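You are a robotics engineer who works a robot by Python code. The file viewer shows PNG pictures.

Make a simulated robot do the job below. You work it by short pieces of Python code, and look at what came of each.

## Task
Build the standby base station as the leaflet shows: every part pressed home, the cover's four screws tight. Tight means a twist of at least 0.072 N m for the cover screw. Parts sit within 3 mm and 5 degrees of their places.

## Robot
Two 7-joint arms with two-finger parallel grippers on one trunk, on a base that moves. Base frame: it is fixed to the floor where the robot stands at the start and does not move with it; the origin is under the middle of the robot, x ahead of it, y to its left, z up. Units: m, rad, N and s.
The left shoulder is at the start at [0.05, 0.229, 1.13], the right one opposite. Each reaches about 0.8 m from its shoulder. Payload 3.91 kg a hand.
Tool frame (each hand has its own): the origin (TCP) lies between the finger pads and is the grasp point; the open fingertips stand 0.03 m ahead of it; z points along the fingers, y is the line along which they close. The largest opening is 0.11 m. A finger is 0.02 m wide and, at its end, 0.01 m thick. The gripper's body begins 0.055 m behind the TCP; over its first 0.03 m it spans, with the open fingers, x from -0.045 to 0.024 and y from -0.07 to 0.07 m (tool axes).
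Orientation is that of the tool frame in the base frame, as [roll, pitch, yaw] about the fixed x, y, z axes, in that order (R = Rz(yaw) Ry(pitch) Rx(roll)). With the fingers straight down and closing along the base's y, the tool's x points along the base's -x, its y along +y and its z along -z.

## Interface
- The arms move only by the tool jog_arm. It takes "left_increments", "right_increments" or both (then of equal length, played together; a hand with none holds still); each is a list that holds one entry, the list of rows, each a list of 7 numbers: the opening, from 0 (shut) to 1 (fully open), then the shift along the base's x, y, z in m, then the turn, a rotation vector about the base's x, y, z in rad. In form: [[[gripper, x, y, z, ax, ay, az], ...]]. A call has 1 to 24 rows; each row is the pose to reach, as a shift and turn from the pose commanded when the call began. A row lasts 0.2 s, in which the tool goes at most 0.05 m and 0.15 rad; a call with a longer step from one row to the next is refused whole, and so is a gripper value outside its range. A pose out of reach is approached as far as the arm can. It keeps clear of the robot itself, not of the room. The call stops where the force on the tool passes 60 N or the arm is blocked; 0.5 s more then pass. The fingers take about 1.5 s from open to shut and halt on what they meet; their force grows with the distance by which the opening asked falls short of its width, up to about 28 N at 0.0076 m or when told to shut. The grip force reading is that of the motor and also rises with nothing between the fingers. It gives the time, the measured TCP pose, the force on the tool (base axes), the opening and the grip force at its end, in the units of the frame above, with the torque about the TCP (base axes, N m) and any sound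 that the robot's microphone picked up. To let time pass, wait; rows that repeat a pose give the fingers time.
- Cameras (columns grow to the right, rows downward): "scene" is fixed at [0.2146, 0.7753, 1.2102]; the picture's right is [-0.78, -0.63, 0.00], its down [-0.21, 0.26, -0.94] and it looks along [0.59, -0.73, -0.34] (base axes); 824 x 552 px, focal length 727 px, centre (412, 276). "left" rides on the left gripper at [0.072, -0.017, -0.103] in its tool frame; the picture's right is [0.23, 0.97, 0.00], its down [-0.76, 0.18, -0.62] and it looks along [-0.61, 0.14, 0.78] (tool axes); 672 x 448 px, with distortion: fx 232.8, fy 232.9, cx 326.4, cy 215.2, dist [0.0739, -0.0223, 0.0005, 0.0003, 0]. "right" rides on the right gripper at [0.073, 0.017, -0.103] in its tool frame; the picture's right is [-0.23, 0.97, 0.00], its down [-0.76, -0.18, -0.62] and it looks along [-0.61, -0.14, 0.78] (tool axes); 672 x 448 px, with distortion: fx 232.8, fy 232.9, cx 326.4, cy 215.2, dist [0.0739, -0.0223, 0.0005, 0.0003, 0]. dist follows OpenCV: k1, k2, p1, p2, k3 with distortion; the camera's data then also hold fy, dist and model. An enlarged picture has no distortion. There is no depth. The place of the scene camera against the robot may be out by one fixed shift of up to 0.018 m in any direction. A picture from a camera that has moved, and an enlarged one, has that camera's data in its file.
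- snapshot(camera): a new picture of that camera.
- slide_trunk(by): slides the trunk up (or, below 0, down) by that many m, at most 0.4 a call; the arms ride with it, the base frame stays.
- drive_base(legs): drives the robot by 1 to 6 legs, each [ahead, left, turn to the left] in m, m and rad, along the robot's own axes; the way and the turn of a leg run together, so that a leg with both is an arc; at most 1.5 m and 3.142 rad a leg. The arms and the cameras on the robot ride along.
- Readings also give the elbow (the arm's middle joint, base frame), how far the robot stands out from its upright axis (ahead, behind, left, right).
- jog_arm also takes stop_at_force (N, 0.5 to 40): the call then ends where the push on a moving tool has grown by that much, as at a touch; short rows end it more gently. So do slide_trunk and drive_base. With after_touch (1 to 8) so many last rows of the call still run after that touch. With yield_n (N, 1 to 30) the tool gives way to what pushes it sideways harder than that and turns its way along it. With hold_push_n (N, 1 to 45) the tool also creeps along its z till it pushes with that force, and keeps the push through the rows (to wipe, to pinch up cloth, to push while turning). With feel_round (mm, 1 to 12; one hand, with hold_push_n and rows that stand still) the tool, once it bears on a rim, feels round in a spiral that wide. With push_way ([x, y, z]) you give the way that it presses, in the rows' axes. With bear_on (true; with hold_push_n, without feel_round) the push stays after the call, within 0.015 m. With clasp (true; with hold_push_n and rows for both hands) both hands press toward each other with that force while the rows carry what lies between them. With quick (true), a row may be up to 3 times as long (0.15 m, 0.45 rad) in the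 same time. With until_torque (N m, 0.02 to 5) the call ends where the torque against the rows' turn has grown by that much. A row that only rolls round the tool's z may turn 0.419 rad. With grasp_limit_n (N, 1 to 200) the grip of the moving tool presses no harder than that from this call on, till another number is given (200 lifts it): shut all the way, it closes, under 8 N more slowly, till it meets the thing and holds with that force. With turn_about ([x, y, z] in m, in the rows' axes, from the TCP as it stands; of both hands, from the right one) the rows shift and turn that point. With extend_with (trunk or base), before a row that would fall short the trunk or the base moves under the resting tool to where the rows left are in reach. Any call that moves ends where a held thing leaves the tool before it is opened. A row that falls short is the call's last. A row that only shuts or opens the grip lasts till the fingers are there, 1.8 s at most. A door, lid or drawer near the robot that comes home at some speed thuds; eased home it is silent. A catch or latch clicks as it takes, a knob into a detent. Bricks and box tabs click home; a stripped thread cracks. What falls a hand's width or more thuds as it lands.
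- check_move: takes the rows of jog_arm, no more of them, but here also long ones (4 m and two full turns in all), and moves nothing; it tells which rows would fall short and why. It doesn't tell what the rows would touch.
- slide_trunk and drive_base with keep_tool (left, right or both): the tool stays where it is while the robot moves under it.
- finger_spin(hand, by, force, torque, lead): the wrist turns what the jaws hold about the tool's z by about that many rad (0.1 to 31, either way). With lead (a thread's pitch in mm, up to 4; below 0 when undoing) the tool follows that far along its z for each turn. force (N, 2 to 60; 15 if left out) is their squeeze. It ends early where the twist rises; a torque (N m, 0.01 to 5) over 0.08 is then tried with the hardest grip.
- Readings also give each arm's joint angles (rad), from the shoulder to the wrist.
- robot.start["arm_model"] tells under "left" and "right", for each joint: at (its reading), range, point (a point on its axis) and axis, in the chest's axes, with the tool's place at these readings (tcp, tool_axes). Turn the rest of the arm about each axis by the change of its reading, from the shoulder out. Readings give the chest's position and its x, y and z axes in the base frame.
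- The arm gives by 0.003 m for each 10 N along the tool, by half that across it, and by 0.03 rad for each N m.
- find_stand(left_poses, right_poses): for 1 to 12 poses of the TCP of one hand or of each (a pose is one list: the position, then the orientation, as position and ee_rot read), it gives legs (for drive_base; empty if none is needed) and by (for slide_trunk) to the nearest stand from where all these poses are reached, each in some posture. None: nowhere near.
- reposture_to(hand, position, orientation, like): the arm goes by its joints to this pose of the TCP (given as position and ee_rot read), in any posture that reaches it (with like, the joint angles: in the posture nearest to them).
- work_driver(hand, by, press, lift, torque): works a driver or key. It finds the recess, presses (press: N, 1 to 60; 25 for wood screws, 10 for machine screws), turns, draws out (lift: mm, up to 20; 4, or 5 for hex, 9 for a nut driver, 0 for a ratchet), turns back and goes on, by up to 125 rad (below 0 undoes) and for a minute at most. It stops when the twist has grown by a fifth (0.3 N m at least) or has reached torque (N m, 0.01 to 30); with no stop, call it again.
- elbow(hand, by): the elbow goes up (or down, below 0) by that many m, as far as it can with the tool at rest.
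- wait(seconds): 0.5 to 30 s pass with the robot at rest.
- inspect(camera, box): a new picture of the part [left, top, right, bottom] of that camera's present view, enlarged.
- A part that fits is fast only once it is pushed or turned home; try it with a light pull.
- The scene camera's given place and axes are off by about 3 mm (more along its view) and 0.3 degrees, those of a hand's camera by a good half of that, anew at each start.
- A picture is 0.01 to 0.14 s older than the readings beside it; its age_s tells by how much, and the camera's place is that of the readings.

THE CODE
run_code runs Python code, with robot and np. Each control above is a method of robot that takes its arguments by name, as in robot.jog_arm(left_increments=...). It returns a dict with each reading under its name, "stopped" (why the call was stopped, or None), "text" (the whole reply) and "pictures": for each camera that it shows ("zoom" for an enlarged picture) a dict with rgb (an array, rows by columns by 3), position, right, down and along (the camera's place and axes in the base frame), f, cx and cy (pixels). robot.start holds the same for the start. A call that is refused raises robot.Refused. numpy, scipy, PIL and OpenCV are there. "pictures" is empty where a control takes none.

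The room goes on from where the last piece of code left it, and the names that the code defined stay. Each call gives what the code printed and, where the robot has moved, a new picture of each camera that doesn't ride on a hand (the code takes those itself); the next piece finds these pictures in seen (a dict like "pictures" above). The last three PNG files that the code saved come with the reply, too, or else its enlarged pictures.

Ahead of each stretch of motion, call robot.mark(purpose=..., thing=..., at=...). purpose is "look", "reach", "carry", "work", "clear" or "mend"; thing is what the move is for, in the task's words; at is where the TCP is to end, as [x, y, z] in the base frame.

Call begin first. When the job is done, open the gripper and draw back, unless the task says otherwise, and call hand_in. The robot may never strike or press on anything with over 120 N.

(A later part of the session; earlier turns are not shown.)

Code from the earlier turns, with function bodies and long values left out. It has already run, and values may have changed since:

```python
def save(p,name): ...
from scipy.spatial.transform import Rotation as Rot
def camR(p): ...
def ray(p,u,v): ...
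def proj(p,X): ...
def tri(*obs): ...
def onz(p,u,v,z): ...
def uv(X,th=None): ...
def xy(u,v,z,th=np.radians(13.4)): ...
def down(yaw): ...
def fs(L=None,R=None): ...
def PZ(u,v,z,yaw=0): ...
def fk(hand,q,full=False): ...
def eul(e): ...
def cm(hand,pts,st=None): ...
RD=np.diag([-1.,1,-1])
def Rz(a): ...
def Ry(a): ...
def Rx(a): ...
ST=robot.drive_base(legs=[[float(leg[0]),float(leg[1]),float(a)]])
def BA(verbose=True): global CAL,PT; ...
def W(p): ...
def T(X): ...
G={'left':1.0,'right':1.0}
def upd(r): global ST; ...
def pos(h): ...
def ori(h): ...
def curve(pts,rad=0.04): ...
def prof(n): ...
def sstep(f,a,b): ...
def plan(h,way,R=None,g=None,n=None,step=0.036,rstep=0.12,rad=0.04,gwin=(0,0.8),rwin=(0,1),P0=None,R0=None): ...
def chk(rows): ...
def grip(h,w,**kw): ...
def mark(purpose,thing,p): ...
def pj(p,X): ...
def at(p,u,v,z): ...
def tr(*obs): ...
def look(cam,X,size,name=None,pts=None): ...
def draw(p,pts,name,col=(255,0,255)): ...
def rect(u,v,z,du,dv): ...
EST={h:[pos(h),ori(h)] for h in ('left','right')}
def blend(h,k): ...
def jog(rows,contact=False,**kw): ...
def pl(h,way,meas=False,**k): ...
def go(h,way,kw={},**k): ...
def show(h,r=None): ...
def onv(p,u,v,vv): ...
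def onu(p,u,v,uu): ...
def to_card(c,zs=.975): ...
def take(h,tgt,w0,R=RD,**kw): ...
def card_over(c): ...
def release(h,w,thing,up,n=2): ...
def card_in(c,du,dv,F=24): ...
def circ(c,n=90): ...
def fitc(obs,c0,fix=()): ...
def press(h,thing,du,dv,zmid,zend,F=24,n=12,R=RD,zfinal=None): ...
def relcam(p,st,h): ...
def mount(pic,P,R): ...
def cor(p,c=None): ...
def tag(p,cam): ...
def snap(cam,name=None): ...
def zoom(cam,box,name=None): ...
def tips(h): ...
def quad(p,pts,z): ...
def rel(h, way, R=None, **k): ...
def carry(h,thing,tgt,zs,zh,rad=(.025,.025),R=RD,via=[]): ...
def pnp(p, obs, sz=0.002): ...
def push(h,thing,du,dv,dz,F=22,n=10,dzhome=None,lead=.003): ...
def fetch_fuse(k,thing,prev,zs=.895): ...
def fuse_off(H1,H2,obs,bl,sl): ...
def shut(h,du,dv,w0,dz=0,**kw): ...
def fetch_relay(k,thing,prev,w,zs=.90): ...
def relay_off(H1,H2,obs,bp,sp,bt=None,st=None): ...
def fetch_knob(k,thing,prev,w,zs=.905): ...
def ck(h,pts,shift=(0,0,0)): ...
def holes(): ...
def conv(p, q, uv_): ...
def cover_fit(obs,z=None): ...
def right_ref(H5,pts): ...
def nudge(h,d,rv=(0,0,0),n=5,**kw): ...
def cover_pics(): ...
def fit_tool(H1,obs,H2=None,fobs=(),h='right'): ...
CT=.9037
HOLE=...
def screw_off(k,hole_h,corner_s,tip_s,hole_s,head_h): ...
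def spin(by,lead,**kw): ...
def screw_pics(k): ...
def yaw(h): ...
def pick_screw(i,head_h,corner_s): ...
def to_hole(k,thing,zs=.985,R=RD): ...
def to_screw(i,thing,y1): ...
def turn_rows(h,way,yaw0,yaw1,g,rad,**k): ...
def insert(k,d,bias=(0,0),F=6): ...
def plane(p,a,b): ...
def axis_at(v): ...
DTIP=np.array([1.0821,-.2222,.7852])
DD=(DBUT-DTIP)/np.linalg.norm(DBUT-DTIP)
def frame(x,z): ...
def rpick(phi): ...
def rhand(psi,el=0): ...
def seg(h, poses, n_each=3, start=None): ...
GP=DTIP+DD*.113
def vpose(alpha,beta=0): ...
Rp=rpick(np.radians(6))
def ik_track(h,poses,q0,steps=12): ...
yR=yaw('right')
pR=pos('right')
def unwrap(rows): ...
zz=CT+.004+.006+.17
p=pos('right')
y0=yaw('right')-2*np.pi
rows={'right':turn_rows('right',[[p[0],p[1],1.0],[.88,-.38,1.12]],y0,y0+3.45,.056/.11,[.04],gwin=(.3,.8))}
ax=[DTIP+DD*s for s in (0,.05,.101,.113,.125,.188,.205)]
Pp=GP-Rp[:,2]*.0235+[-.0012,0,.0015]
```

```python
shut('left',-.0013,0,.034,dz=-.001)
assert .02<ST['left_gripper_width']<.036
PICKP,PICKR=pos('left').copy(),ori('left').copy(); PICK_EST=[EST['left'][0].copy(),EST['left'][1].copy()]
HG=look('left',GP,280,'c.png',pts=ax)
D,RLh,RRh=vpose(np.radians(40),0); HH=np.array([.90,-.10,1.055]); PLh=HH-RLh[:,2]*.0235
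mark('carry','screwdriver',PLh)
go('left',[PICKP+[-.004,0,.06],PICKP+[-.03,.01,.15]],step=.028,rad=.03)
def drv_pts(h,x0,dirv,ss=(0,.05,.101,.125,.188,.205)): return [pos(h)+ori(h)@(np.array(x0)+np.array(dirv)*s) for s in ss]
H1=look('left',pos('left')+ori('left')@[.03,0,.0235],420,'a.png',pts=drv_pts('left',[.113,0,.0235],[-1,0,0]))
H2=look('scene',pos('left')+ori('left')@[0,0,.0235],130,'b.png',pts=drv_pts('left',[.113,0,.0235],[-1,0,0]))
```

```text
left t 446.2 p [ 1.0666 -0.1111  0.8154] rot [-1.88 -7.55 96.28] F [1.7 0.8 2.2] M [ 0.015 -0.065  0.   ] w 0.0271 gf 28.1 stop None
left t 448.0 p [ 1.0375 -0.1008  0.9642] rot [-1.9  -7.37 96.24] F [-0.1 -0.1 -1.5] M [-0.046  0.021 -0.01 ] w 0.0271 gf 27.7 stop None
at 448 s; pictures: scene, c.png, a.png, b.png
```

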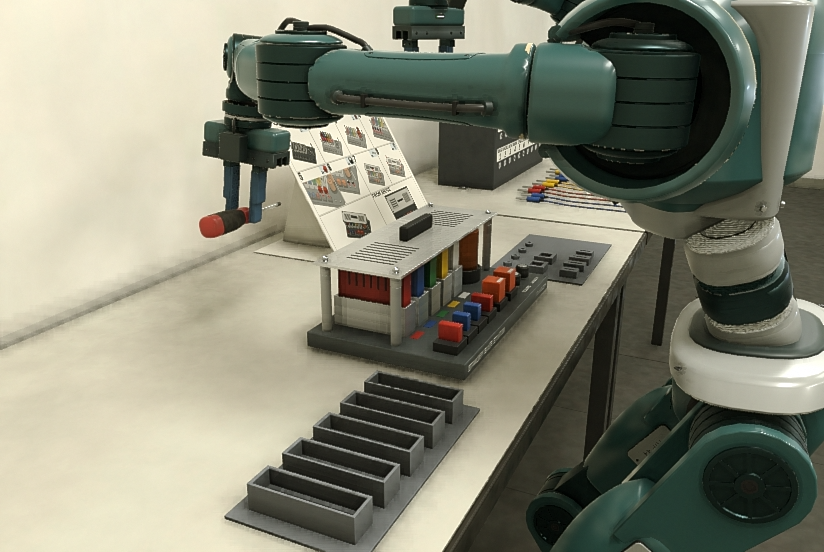

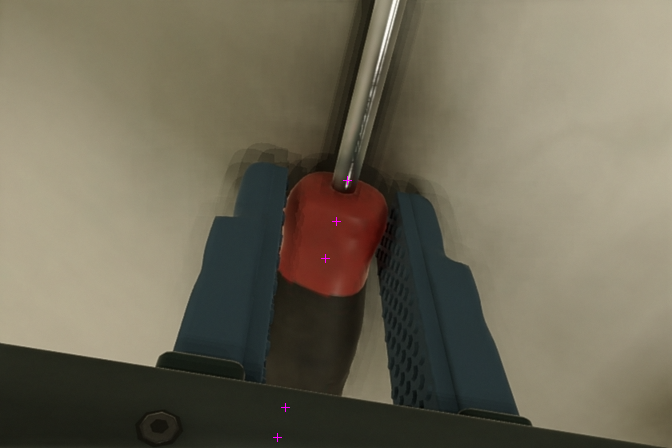

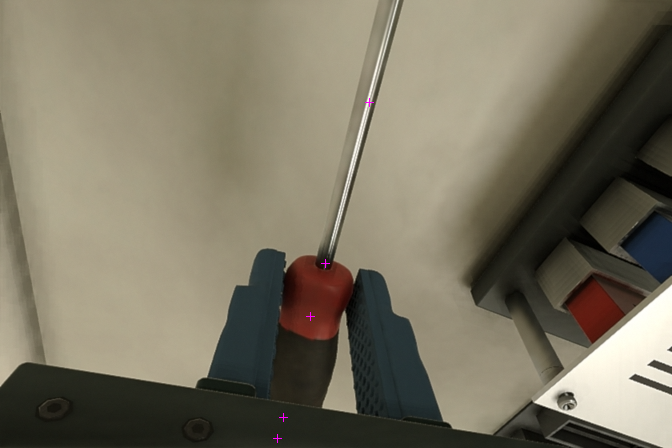

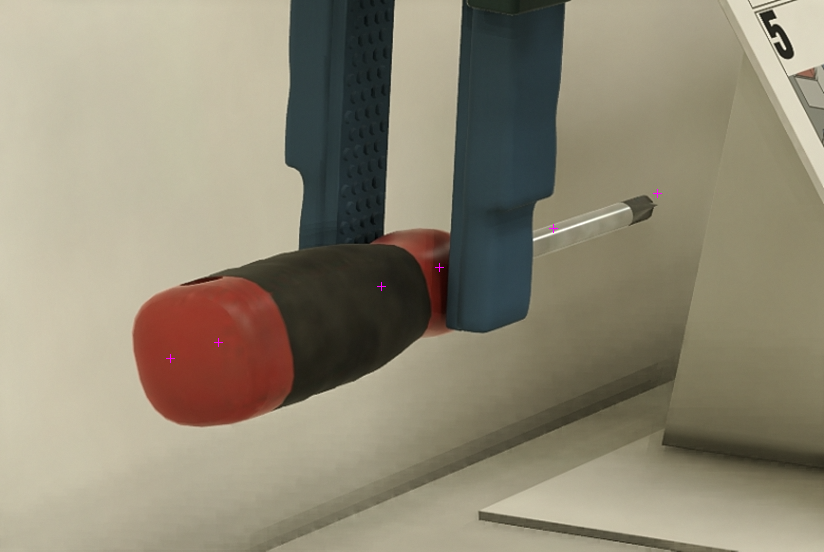

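```python
def swing(h,way,R1,theta,n=24,rad=.04,g=None,rwin=(0,1),gwin=(.2,.8)):
    P0,R0=EST[h]; c,s=curve([P0]+list(way),rad); lg=Rot.from_matrix(R0.T@Rz(-theta)@R1).as_rotvec(); rows=[]; g=G[h] if g is None else g
    for i,f in enumerate(prof(n)):
        pp=np.array([np.interp(f*s[-1],s,c[:,k]) for k in range(3)]); a=sstep((i+1)/n,*rwin)
        R=Rz(theta*a)@R0@Rot.from_rotvec(lg*a).as_matrix()
        rows.append([float(G[h]+(g-G[h])*sstep(f,*gwin))]+[float(x) for x in W(pp-P0)]+[float(x) for x in W(Rot.from_matrix(R@R0.T).as_rotvec())])
    rows=unwrap(rows)
    Rs=[np.eye(3)]+[Rot.from_rotvec(r[4:]).as_matrix() for r in rows]
    print('max turn',max(Rot.from_matrix(b@a.T).magnitude() for a,b in zip(Rs,Rs[1:])),'max rv step',np.linalg.norm(np.diff(np.array([[0]*7]+rows)[:,4:],axis=0),axis=1).max())
    return rows
rows={'left':swing('left',[[.98,-.08,1.05],PLh],RLh,np.radians(173))}
t=chk(rows); print(t); assert 'every row' in t
jog(rows); print(ST['left_joint angles'])
dp=drv_pts('left',[.113,0,.025],[-1,0,0])
H2=look('scene',pos('left')+ori('left')@[0,0,.0235],260,'b.png',pts=dp)
H3=look('right',dp[4],260,'a.png',pts=dp)
```

```text
max turn 0.13260576459786694 max rv step 0.14829198296243923
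every row is in reach
left t 453.3 p [ 0.9002 -0.0821  1.0713] rot [-38.86 -38.94 -83.99] F [-0.8  0.2 -1.1] M [ 0.005  0.019 -0.02 ] w 0.0271 gf 28.1 stop None
[1.885, 0.86, -1.822, 1.792, -0.712, 0.888, 2.204]
at 453 s; pictures: scene, b.png, a.png
```

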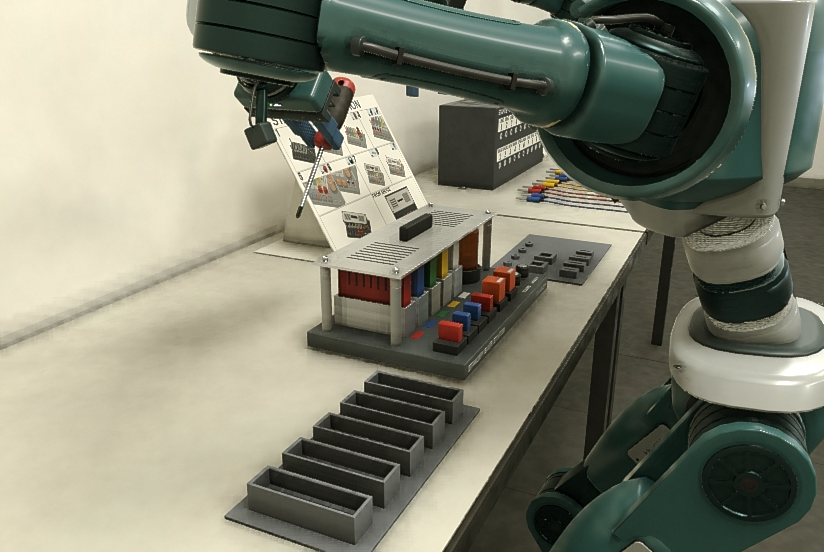

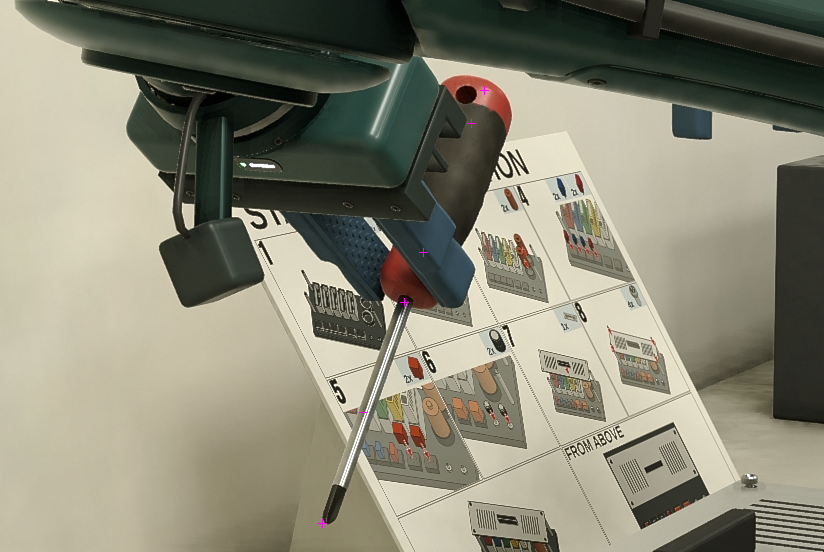

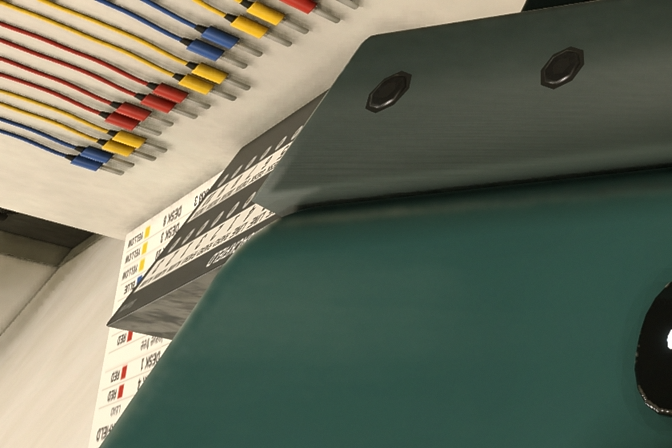

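```python
Dm=-ori('left')[:,0]; Hm=pos('left')+ori('left')[:,2]*.025; PRh=Hm+Dm*.057
RRh=frame(ori('left')[:,1]*np.sign(ori('left')[0,1])*-1,-Dm); print(RRh,PRh)
mark('reach','screwdriver',PRh)
go('right',[PRh+Dm*.13,PRh+Dm*.08],R=RRh,g=.056/.11,rad=.04,step=.025,rwin=(0,.85))
print(ST['right_joint angles'])
dp=drv_pts('left',[.113,0,.025],[-1,0,0])
H1=look('right',dp[3],200,'a.png',pts=dp)
H2=look('scene',dp[2],170,'b.png',pts=dp+tips('right'))
H3=look('left',dp[1],300,'c.png',pts=dp)
```

```text
[[-1.      0.0007  0.0037]
 [ 0.0029  0.7637  0.6456]
 [-0.0023  0.6456 -0.7637]] [ 0.8999 -0.138   1.0987]
right t 455.8 p [ 0.8996 -0.1901  1.1607] rot [40.2  -0.01 -0.02] F [ 0.3 -0.4  0.7] M [-0.012 -0.007  0.   ] w 0.0568 gf 0.2 stop None
[1.765, 0.597, -1.316, 1.635, -1.063, 1.286, -2.033]
at 456 s; pictures: scene, a.png, b.png, c.png
```

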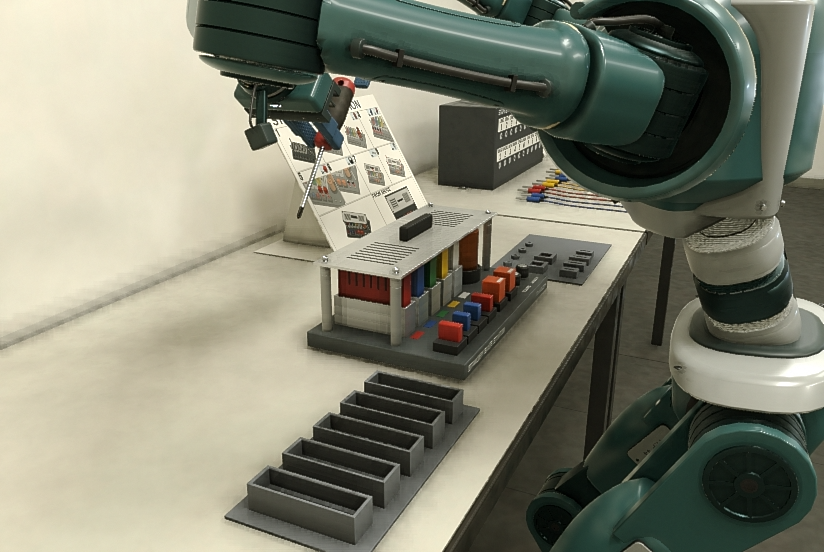

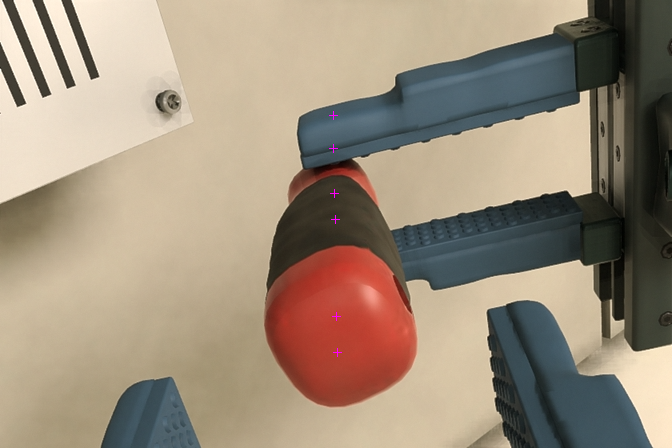

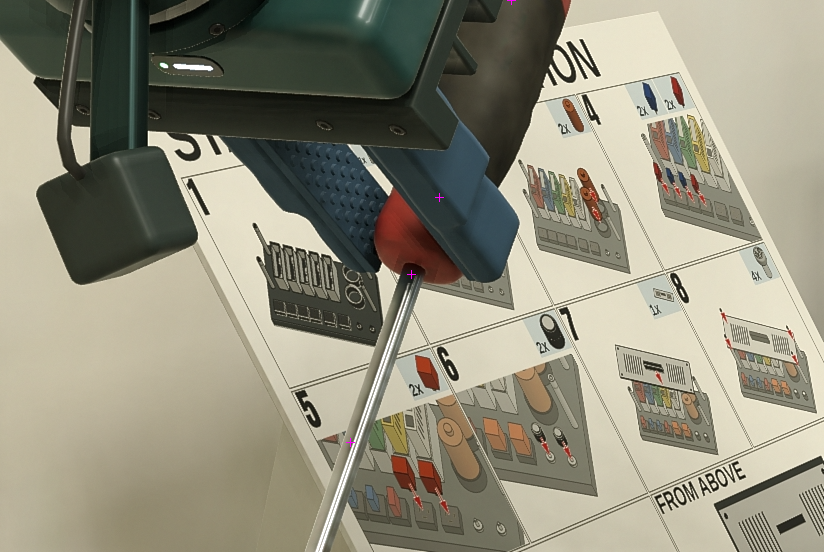

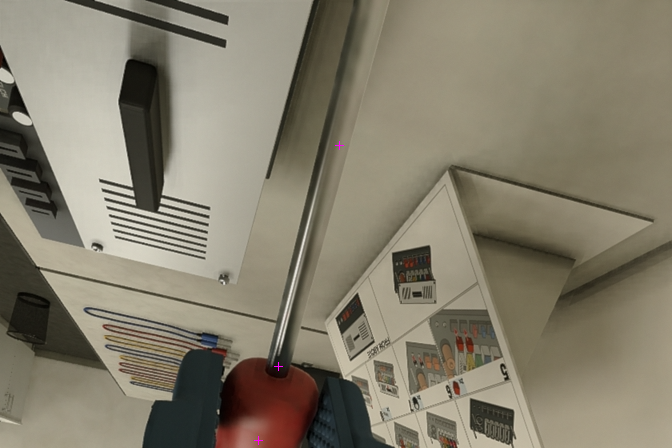

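```python
print(np.round(pj(H1,tips('left'))),np.round(pj(H1,[dp[4]+[-.016,0,0],dp[4]+Dm*.012+[.0135,0,0],dp[3]+[-.0125,0,0]])))
print(np.round(pj(H1,[dp[4],dp[4]+[.001,0,0],dp[4]+Dm*.001])))
A=look('right',tips('left')[0],70,'a.png',pts=tips('left'))
```

```text
[[305. 167.]
 [329. 270.]
 [306. 148.]
 [329. 246.]] [[319. 246.]
 [350. 395.]
 [324. 174.]]
[[336. 316.]
 [337. 320.]
 [336. 318.]]
at 456 s; pictures: a.png
```

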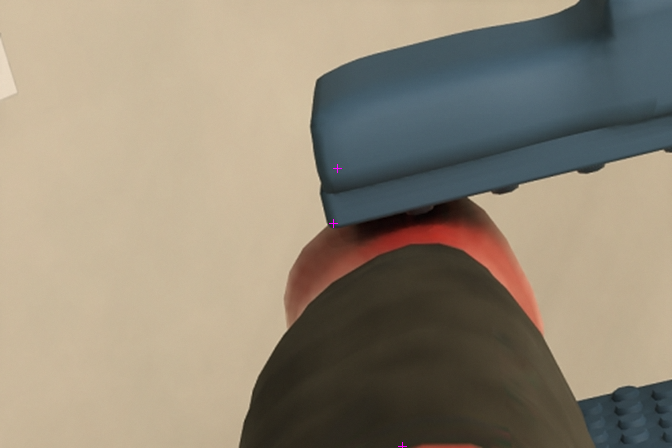

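```python
rel('right',[PRh+ori('left')[:,2]*-.0004],R=RRh,g=.046/.11,step=.025)
grip('right',0); show('left')
H1=look('right',dp[3],300,'a.png',pts=dp)
```

```text
right t 457.4 p [ 0.9003 -0.1361  1.0999] rot [40.08 -0.07 -0.37] F [-0.7 -0.  -0.9] M [-0.026 -0.025 -0.04 ] w 0.0459 gf 0.0 stop None
right t 458.2 p [ 0.9002 -0.1362  1.1   ] rot [40.08 -0.07 -0.37] F [ 0.6  0.2 -0.2] M [-0.01   0.002  0.03 ] w 0.0304 gf 27.9 stop None
left t 458.2 p [ 0.8998 -0.0818  1.0709] rot [-39.31 -38.72 -83.77] F [-1.4  0.6 -1. ] M [ 0.017 -0.014 -0.02 ] w 0.0271 gf 28.2 stop None
at 458 s; pictures: scene, a.png
```

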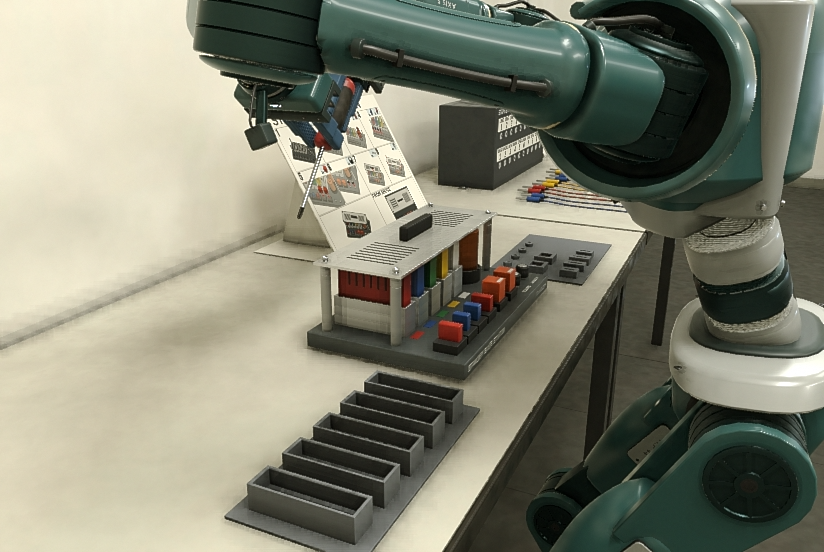

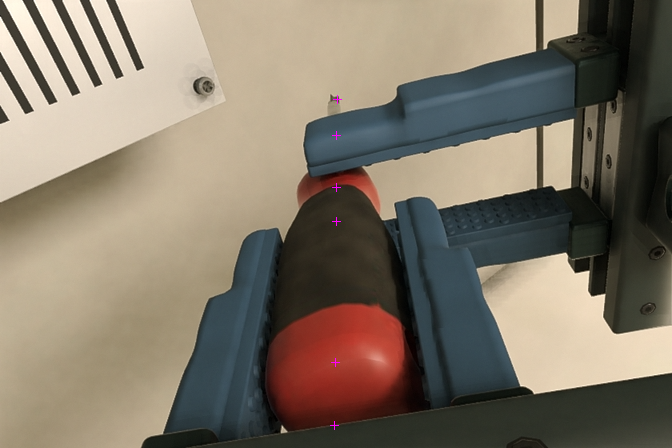

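```python
HAND={'L':(pos('left').copy(),ori('left').copy()),'R':(pos('right').copy(),ori('right').copy())}
p=pos('left'); zl=ori('left')[:,2]; LW=np.array([.90,.16,1.15])
mark('clear','screwdriver',LW)
grip('left',.046); EST['left']=[pos('left'),ori('left')]
go('left',[p-zl*.09,LW],rad=.04,step=.032)
SCW={'FL':np.array([.8836,-.0661]),'NL':np.array([.7795,-.0659]),'NR':np.array([.7787,-.4013]),'FR':np.array([.8828,-.4014])}
DL_=.169
mark('carry','screwdriver',[*SCW['FL'],.91+.007+DL_])
def tip_rows(h,tipway,R1,n=None,rad=.02,rwin=(0,.8),step=.022):
    P0,R0=EST[h]; t0=P0+R0[:,2]*DL_; c,s=curve([t0]+list(tipway),rad); rv=Rot.from_matrix(R1@R0.T).as_rotvec()
    n=n or int(np.clip(max(s[-1]/step,np.linalg.norm(rv)/.07),3,24)); rows=[]
    for f in prof(n):
        t=np.array([np.interp(f*s[-1],s,c[:,k]) for k in range(3)]); a=sstep(f,*rwin); R=Rot.from_rotvec(rv*a).as_matrix()@R0
        rows.append([0.]+[float(x) for x in W(t-R[:,2]*DL_-P0)]+[float(x) for x in W(rv*a)])
    return rows
rows={'right':tip_rows('right',[[*SCW['FL'],.955],[*SCW['FL'],.920]],RD,n=14)}
assert 'every row' in chk(rows); jog(rows); print(ST['right_joint angles'])
def drv_pics(k,zh=.91):
    t=pos('right')+ori('right')[:,2]*DL_; pts=[t,t-ori('right')[:,2]*.05,[*SCW[k],zh]]
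    a=look('right',[*SCW[k],zh+.01],60,'a.png',pts=pts)
    b=look('scene',[*SCW[k],zh+.010],46,'b.png',pts=pts); print(np.round(pj(a,pts)).tolist(),np.round(pj(b,pts)).tolist()); return a,b
H1,H2=drv_pics('FL')
H3=look('scene',[*SCW['FL'],.99],230,'c.png',pts=[pos('right')+ori('right')[:,2]*s for s in (0,.068,.12,DL_)])
```

```text
left t 459.0 p [ 0.8999 -0.0818  1.0713] rot [-39.07 -39.14 -83.75] F [0.  0.5 0.1] M [-0.002 -0.01   0.01 ] w 0.046 gf 0.0 stop None
left t 461.7 p [0.8987 0.1602 1.1489] rot [-39.07 -39.14 -83.75] F [-0.2  0.9  0.3] M [-0.025  0.026 -0.01 ] w 0.046 gf 0.1 stop None
right t 464.7 p [ 0.8826 -0.0673  1.0873] rot [0.21 0.06 0.1 ] F [-0.3 -0.8 -0.9] M [-0.032 -0.003  0.01 ] w 0.0305 gf 27.9 stop None
[1.934, -0.087, -1.613, 1.185, -1.206, 1.635, -1.862]
[[333.0, 208.0], [335.0, 384.0], [340.0, 194.0]] [[422.0, 291.0], [402.0, -306.0], [410.0, 388.0]]
at 465 s; pictures: scene, a.png, b.png, c.png
```

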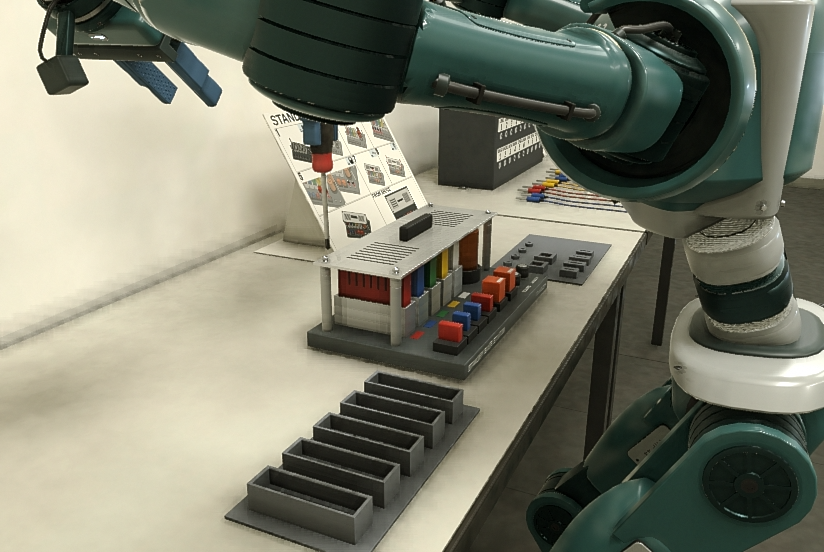

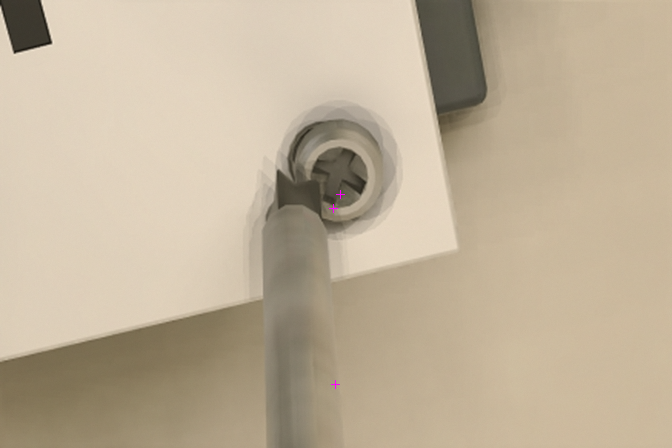

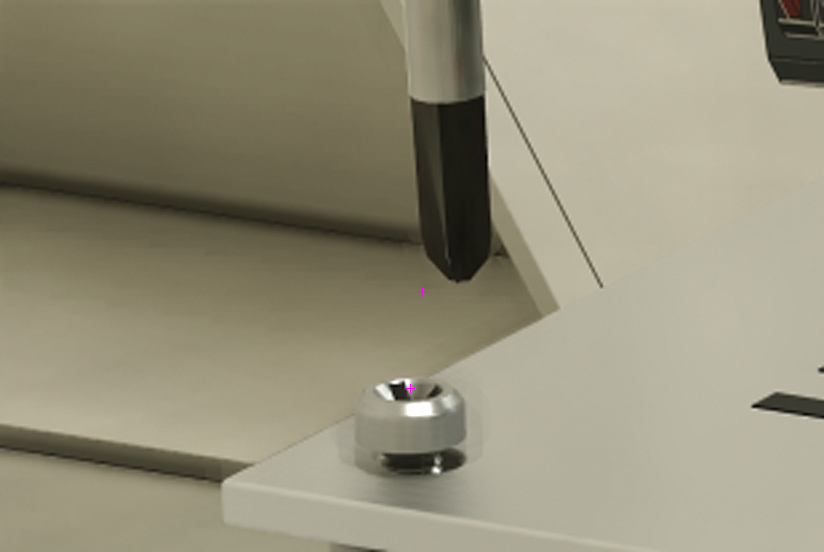

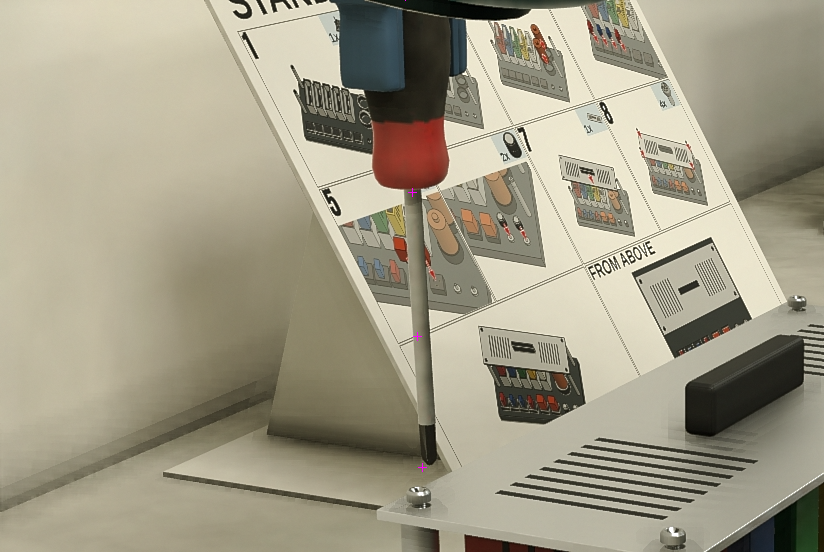

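```python
def tip_solve(k,zh,head_h,line_h,tip_s,head_s):
    hs=onv(H2,*head_s,SCW[k][1]); 
    P0,R=H1['tool']; q=dict(H1); e=np.array([*SCW[k],hs[2]])-at(H1,*head_h,hs[2]); q['tool']=(P0+e,R)
    n,c=plane(q,*line_h); o,d=ray(cor(H2),*tip_s); o,d=T(o),T(d); tip=o+d*(c-n@o)/(n@d)
    print('head',hs,'hand shift',e*1000,'tip',tip,'in tool',R.T@(tip-P0-e),'tip px',pj(q,tip))
    return hs-tip
d=tip_solve('FL',.91,(340,177),((296,215),(305,447)),(458,279),(411,389)); print(d)
```

```text
head [ 0.8835 -0.0661  0.9099] hand shift [ 1.5907 -0.3103  0.    ] tip [ 0.8812 -0.0701  0.9185] in tool [ 0.0028 -0.0031  0.1687] tip px [294.9004 186.655 ]
[ 0.0023  0.004  -0.0086]
at 465 s; pictures: none, as the robot has not moved
```

```python
TIP=np.array([.0028,-.0031,.1687])
p=pos('right'); rel('right',[p+[d[0],d[1],-.0026]],n=3)
def drv_pics(k,zh=.91):
    t=pos('right')+ori('right')@TIP; pts=[t,[*SCW[k],zh]]
    a=look('right',[*SCW[k],zh+.01],60,'a.png',pts=pts)
    b=look('scene',[*SCW[k],zh+.010],46,'b.png',pts=pts); print(np.round(pj(a,pts)).tolist(),np.round(pj(b,pts)).tolist()); return a,b
H1,H2=drv_pics('FL')
```

```text
right t 465.6 p [ 0.8859 -0.0632  1.0851] rot [0.21 0.06 0.1 ] F [ 0.4 -0.5 -1.8] M [-0.012 -0.007  0.01 ] w 0.0305 gf 28.2 stop None
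[[340.0, 198.0], [338.0, 188.0]] [[412.0, 316.0], [410.0, 388.0]]
at 466 s; pictures: scene, a.png, b.png
```

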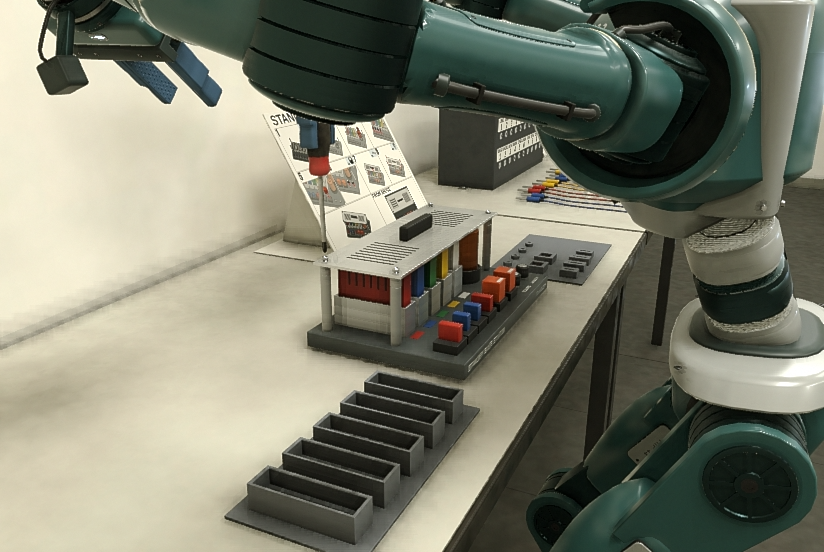

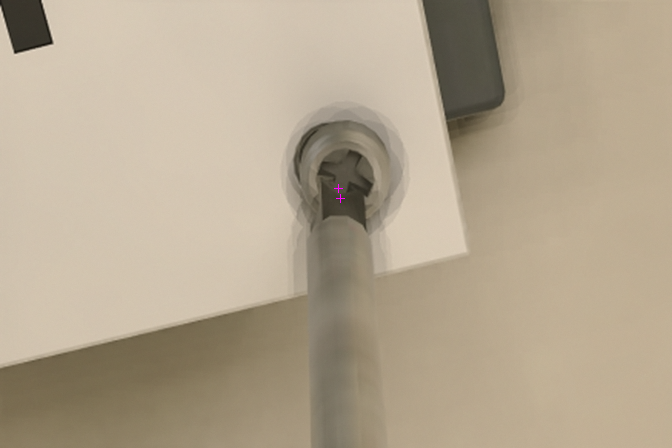

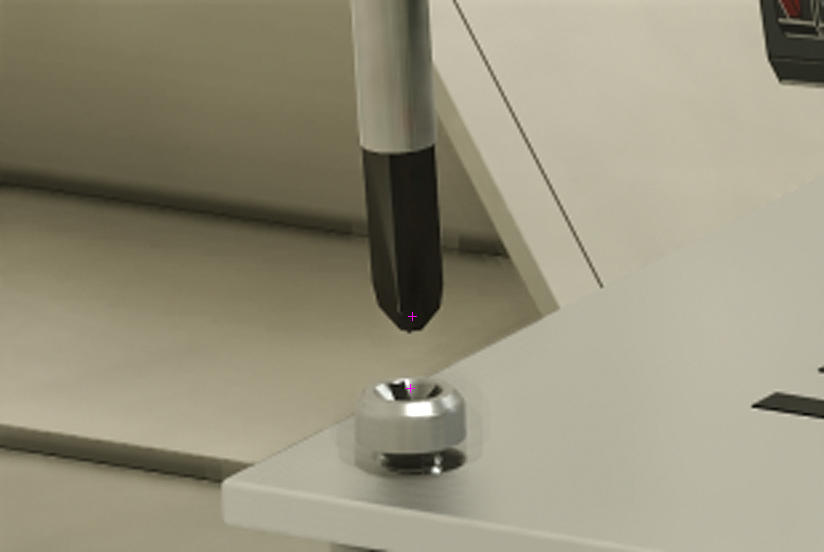

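```python
def drive(thing,by=30,torque=.13,**kw):
    mark('work',thing,pos('right')-[0,0,.009])
    r=upd(robot.work_driver(hand='right',by=by,press=10,lift=4,torque=torque,**kw)); show('right'); print(ST['right_joint angles'])
    EST['right']=[pos('right'),ori('right')]; return r
r=drive('far left cover screw')
H1,H2=drv_pics('FL',.908)
```

```text
right t 525.9 p [ 0.8844 -0.0656  1.0793] rot [  1.53  -0.4  108.33] F [ 0.   0.5 -1.6] M [-0.041 -0.     0.01 ] w 0.0298 gf 27.8 stop None
    turned: 17.418
[1.986, -0.091, -1.731, 1.192, -1.094, 1.538, 2.499]
[[318.0, 220.0], [340.0, 194.0]] [[377.0, 368.0], [411.0, 396.0]]
at 526 s; pictures: scene, a.png, b.png
```

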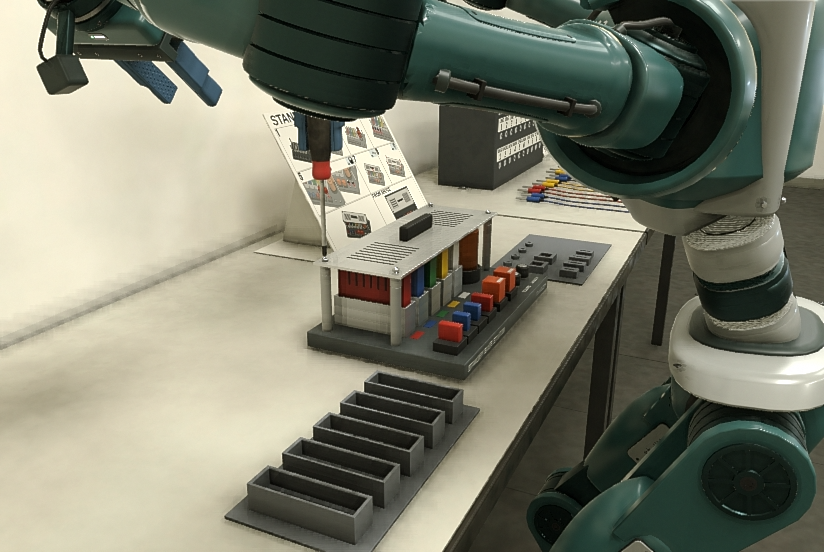

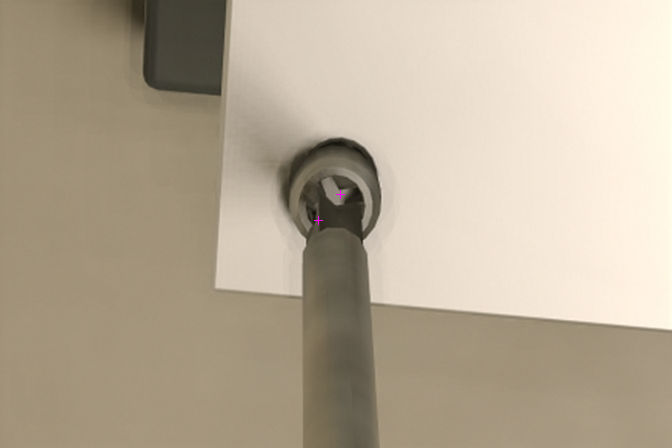

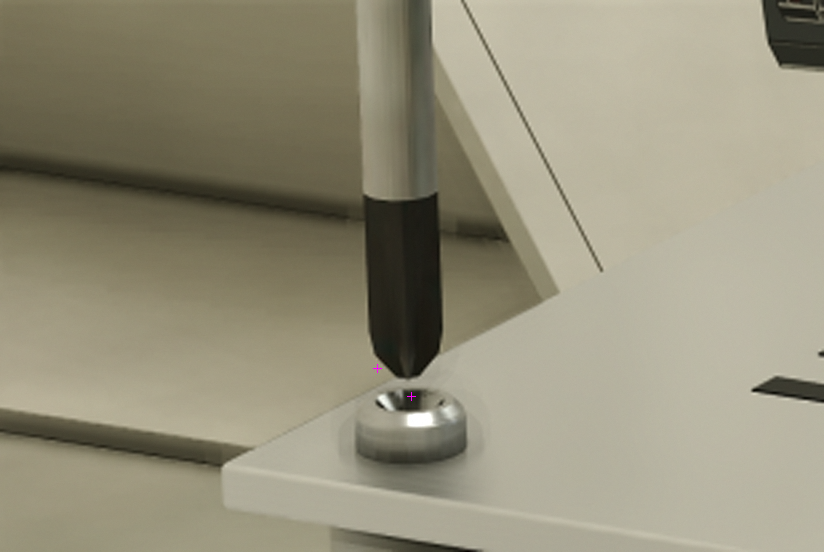

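```python
HB0=look('scene',[*SCW['FL'],.907],24)
r=drive('far left cover screw',by=10)
H1,H2=drv_pics('FL',.908)
```

```text
right t 533.1 p [ 0.8823 -0.0653  1.074 ] rot [  0.21  -1.44 -39.09] F [-0.9  0.1 -0.5] M [-0.007  0.012  0.01 ] w 0.0298 gf 27.7 stop the twist has grown
    turned: 0.977 | stopped: the twist has grown
[1.792, -0.089, -1.466, 1.22, -1.414, 1.724, -1.122]
[[318.0, 176.0], [333.0, 187.0]] [[431.0, 427.0], [411.0, 396.0]]
at 533 s; pictures: scene, a.png, b.png
```

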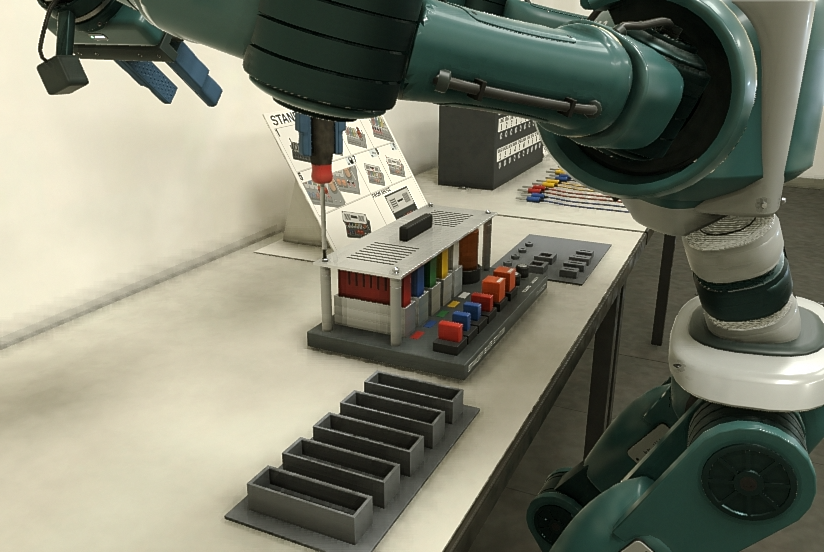

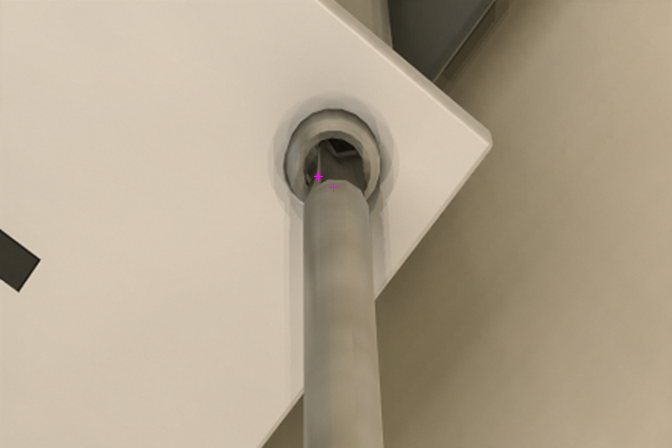

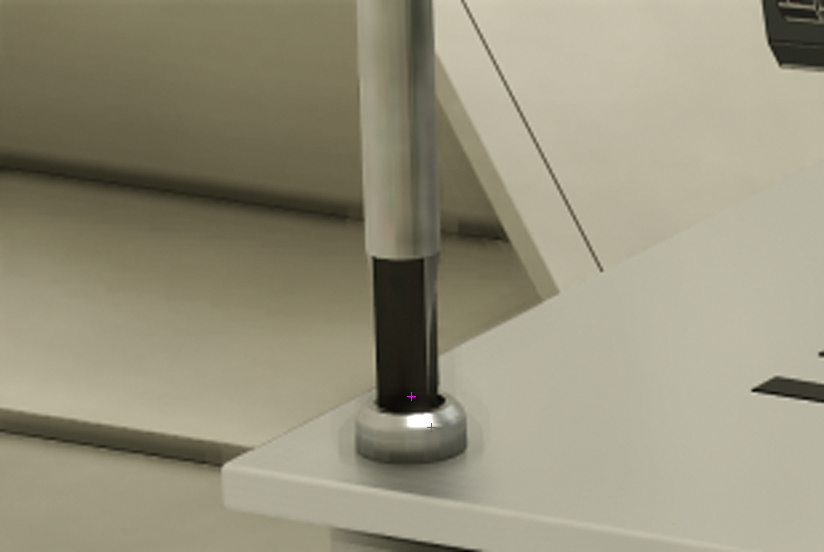

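```python
def twist_check(k,lim=.11,n=14,da=.03):
    ta=W(np.array([*SCW[k],.9055])-pos('right')); y0=yaw('right'); mark('work','cover screw',pos('right'))
    r=jog({'right':[[0,0,0,0,0,0,0]]*2+[[0,0,0,0,0,0,-da*i] for i in range(1,n+1)]},hold_push_n=10,until_torque=lim,turn_about=[float(x) for x in ta])
    F=np.array(ST['right_force']); M=np.array(ST['right_ft_torque']); print('turned',np.degrees(yaw('right')-y0),'twist at the tip',(M-np.cross(ta,F))[2])
    return ta
ta=twist_check('FL')
ms=[]
for i in range(2):
    upd(robot.wait(seconds=.5)); ms.append(ST['right_ft_torque'][2])
print(ms,ST['right_force'])
H1,H2=drv_pics('FL',.908)
```

```text
right t 535.3 p [ 0.8825 -0.0644  1.0745] rot [  0.03  -1.63 -47.69] F [ 0.2 -0.5  0.2] M [-0.01   0.044  0.03 ] w 0.0298 gf 28.1 stop stopped in row 9 (right hand): the torque grew by the amount asked; the commanded pose is now the measured one
    stopped in row 9 (right hand): the torque grew by the amount asked; the commanded pose is now the measured one
turned -8.59436692696233 twist at the tip 0.030456909556053555
[0.05, 0.03] [-0.1, 0.4, -0.7]
[[329.0, 176.0], [337.0, 187.0]] [[421.0, 423.0], [411.0, 396.0]]
at 536 s; pictures: scene, a.png, b.png
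```

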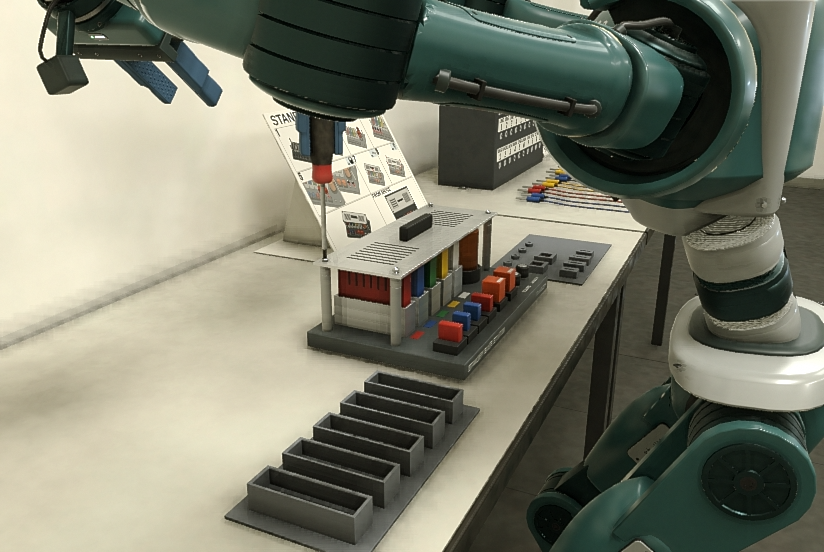

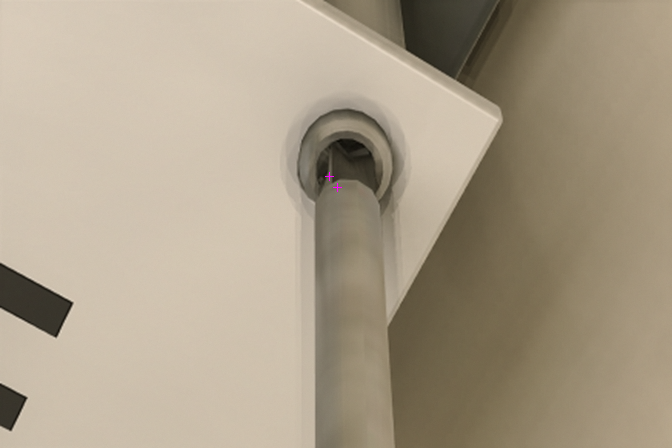

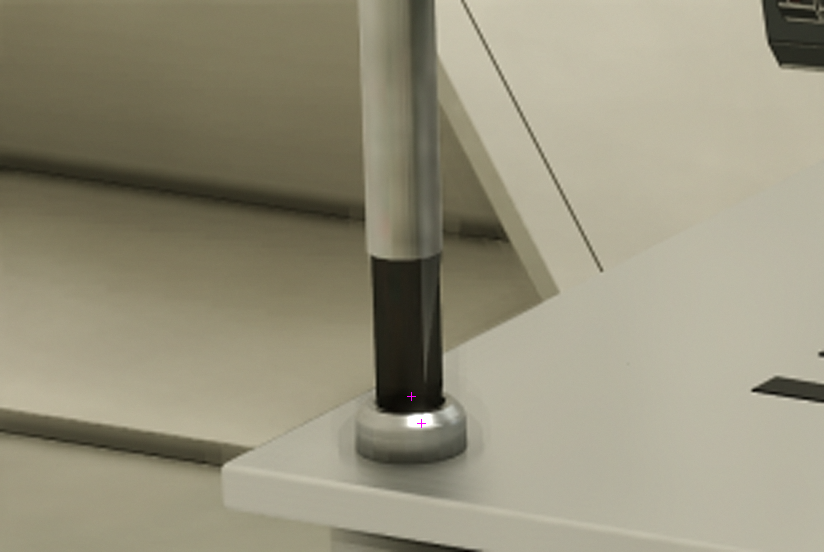

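```python
def twist_read(k,ang=.12,n=4,reads=4):
    ta=W(np.array([*SCW[k],.9055])-pos('right')); y0=yaw('right'); mark('work','cover screw',pos('right'))
    r=jog({'right':[[0,0,0,0,0,0,0]]*2+[[0,0,0,0,0,0,-ang*i/n] for i in range(1,n+1)]},hold_push_n=10,bear_on=True,turn_about=[float(x) for x in ta])
    ms=[]
    for i in range(reads):
        if i: upd(robot.wait(seconds=.5))
        F=np.array(ST['right_force']); M=np.array(ST['right_ft_torque']); ms.append((M-np.cross(ta,F))[2])
    print('turned',np.degrees(yaw('right')-y0),'twist',np.round(ms,3),np.mean(ms),'push',ST['right_force'])
twist_read('FL')
H1,H2=drv_pics('FL',.908)
```

```text
right t 537.9 p [ 0.8823 -0.0631  1.0742] rot [ -0.38  -1.61 -53.76] F [-0.8  0.1 10.1] M [-0.163  0.049  0.25 ] w 0.0297 gf 28.2 stop None
turned -6.073352628386757 twist [0.251 0.201 0.212 0.15 ] 0.20359248944164218 push [-0.2, 0.1, 9.7]
[[318.0, 165.0], [331.0, 185.0]] [[426.0, 429.0], [411.0, 396.0]]
at 539 s; pictures: scene, a.png, b.png
```

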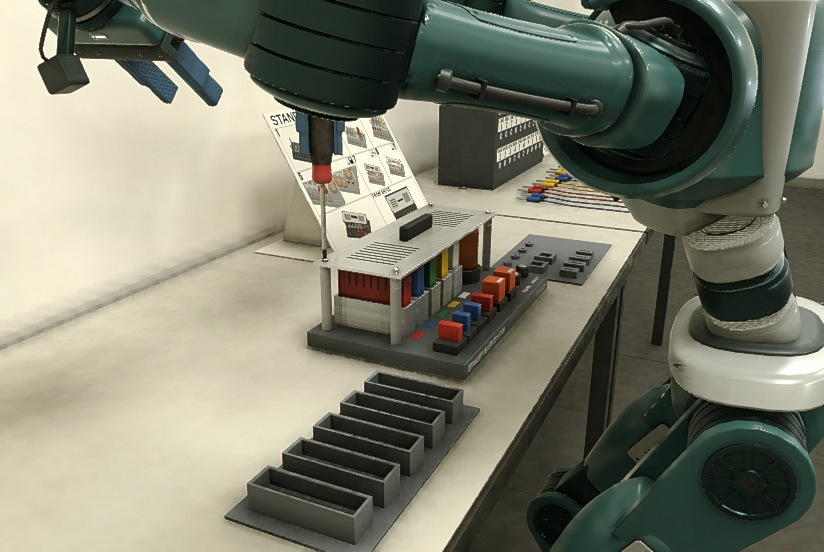

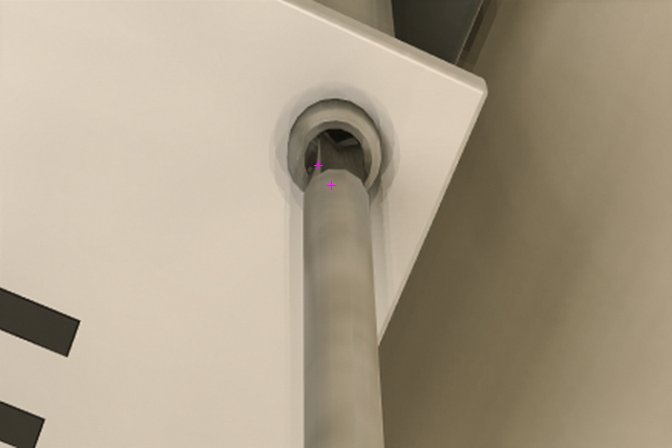

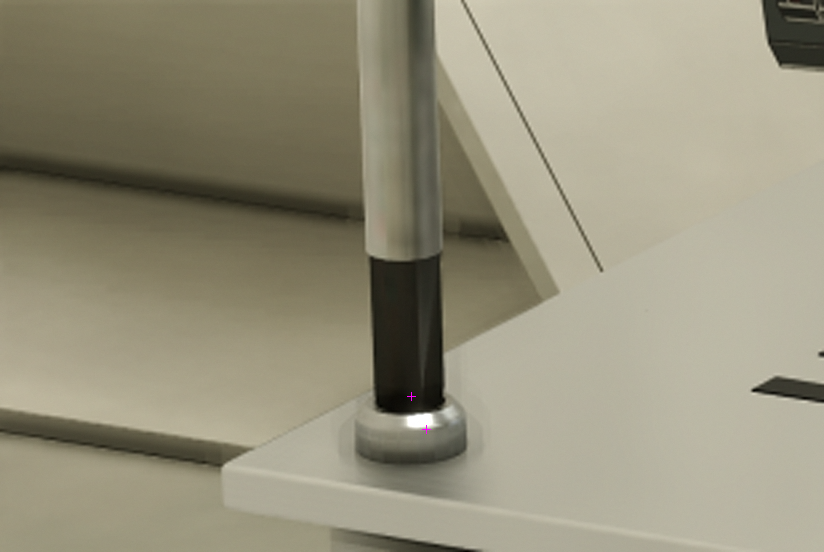

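```python
print(ori('right').T@(np.array([.8835,-.0661,.9045])-pos('right')))
TIP=np.array([.0030,-.0014,.1690])
def to_head(k,thing,zh,zs=.935,back=0.):
    P0,R0=pos('right').copy(),ori('right').copy(); t0=P0+R0@TIP; mark('carry',thing,np.array([*SCW[k],zh+.006])-RD@TIP)
    c,s=curve([t0,[t0[0],t0[1],zs],[*SCW[k],zs],[*SCW[k],zh+.0065]],[.012,.012]); y0=np.arctan2(*(R0@RD.T)[1::-1,0])
    if ST['right_joint angles'][6]>0 and y0>0: y0-=2*np.pi
    n=int(np.clip(max(s[-1]/.022,abs(y0)/.11)+2,8,24)); lg=Rot.from_matrix(R0.T@Rz(y0)@RD).as_rotvec(); rows=[]
    for i,f in enumerate(prof(n)):
        t=np.array([np.interp(f*s[-1],s,c[:,j]) for j in range(3)]); a=max(0,(i-1)/(n-2)) 
        R=Rz(-y0*a)@R0@Rot.from_rotvec(lg*a).as_matrix()
        rows.append([0.]+[float(x) for x in W(t-R@TIP-P0)]+[float(x) for x in W(Rot.from_matrix(R@R0.T).as_rotvec())])
    rows={'right':unwrap(rows)}; t=chk(rows); assert 'every row' in t,t
    EST['right']=[P0,R0]; jog(rows); print(ST['right_joint angles'])
    return drv_pics(k,zh)
H1,H2=to_head('NL','screwdriver',.91)
```

```text
[ 0.0015 -0.0022  0.1697]
right t 541.9 p [ 0.7847 -0.0662  1.08  ] rot [-0.26  0.34 -0.24] F [ 0.5  0.3 -0.6] M [0.002 0.01  0.01 ] w 0.0297 gf 28.5 stop None
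[1.813, -0.045, -1.408, 1.569, -1.319, 1.721, -1.48]
[[312.0, 213.0], [333.0, 191.0]] [[411.0, 369.0], [411.0, 393.0]]
at 542 s; pictures: scene, a.png, b.png
```

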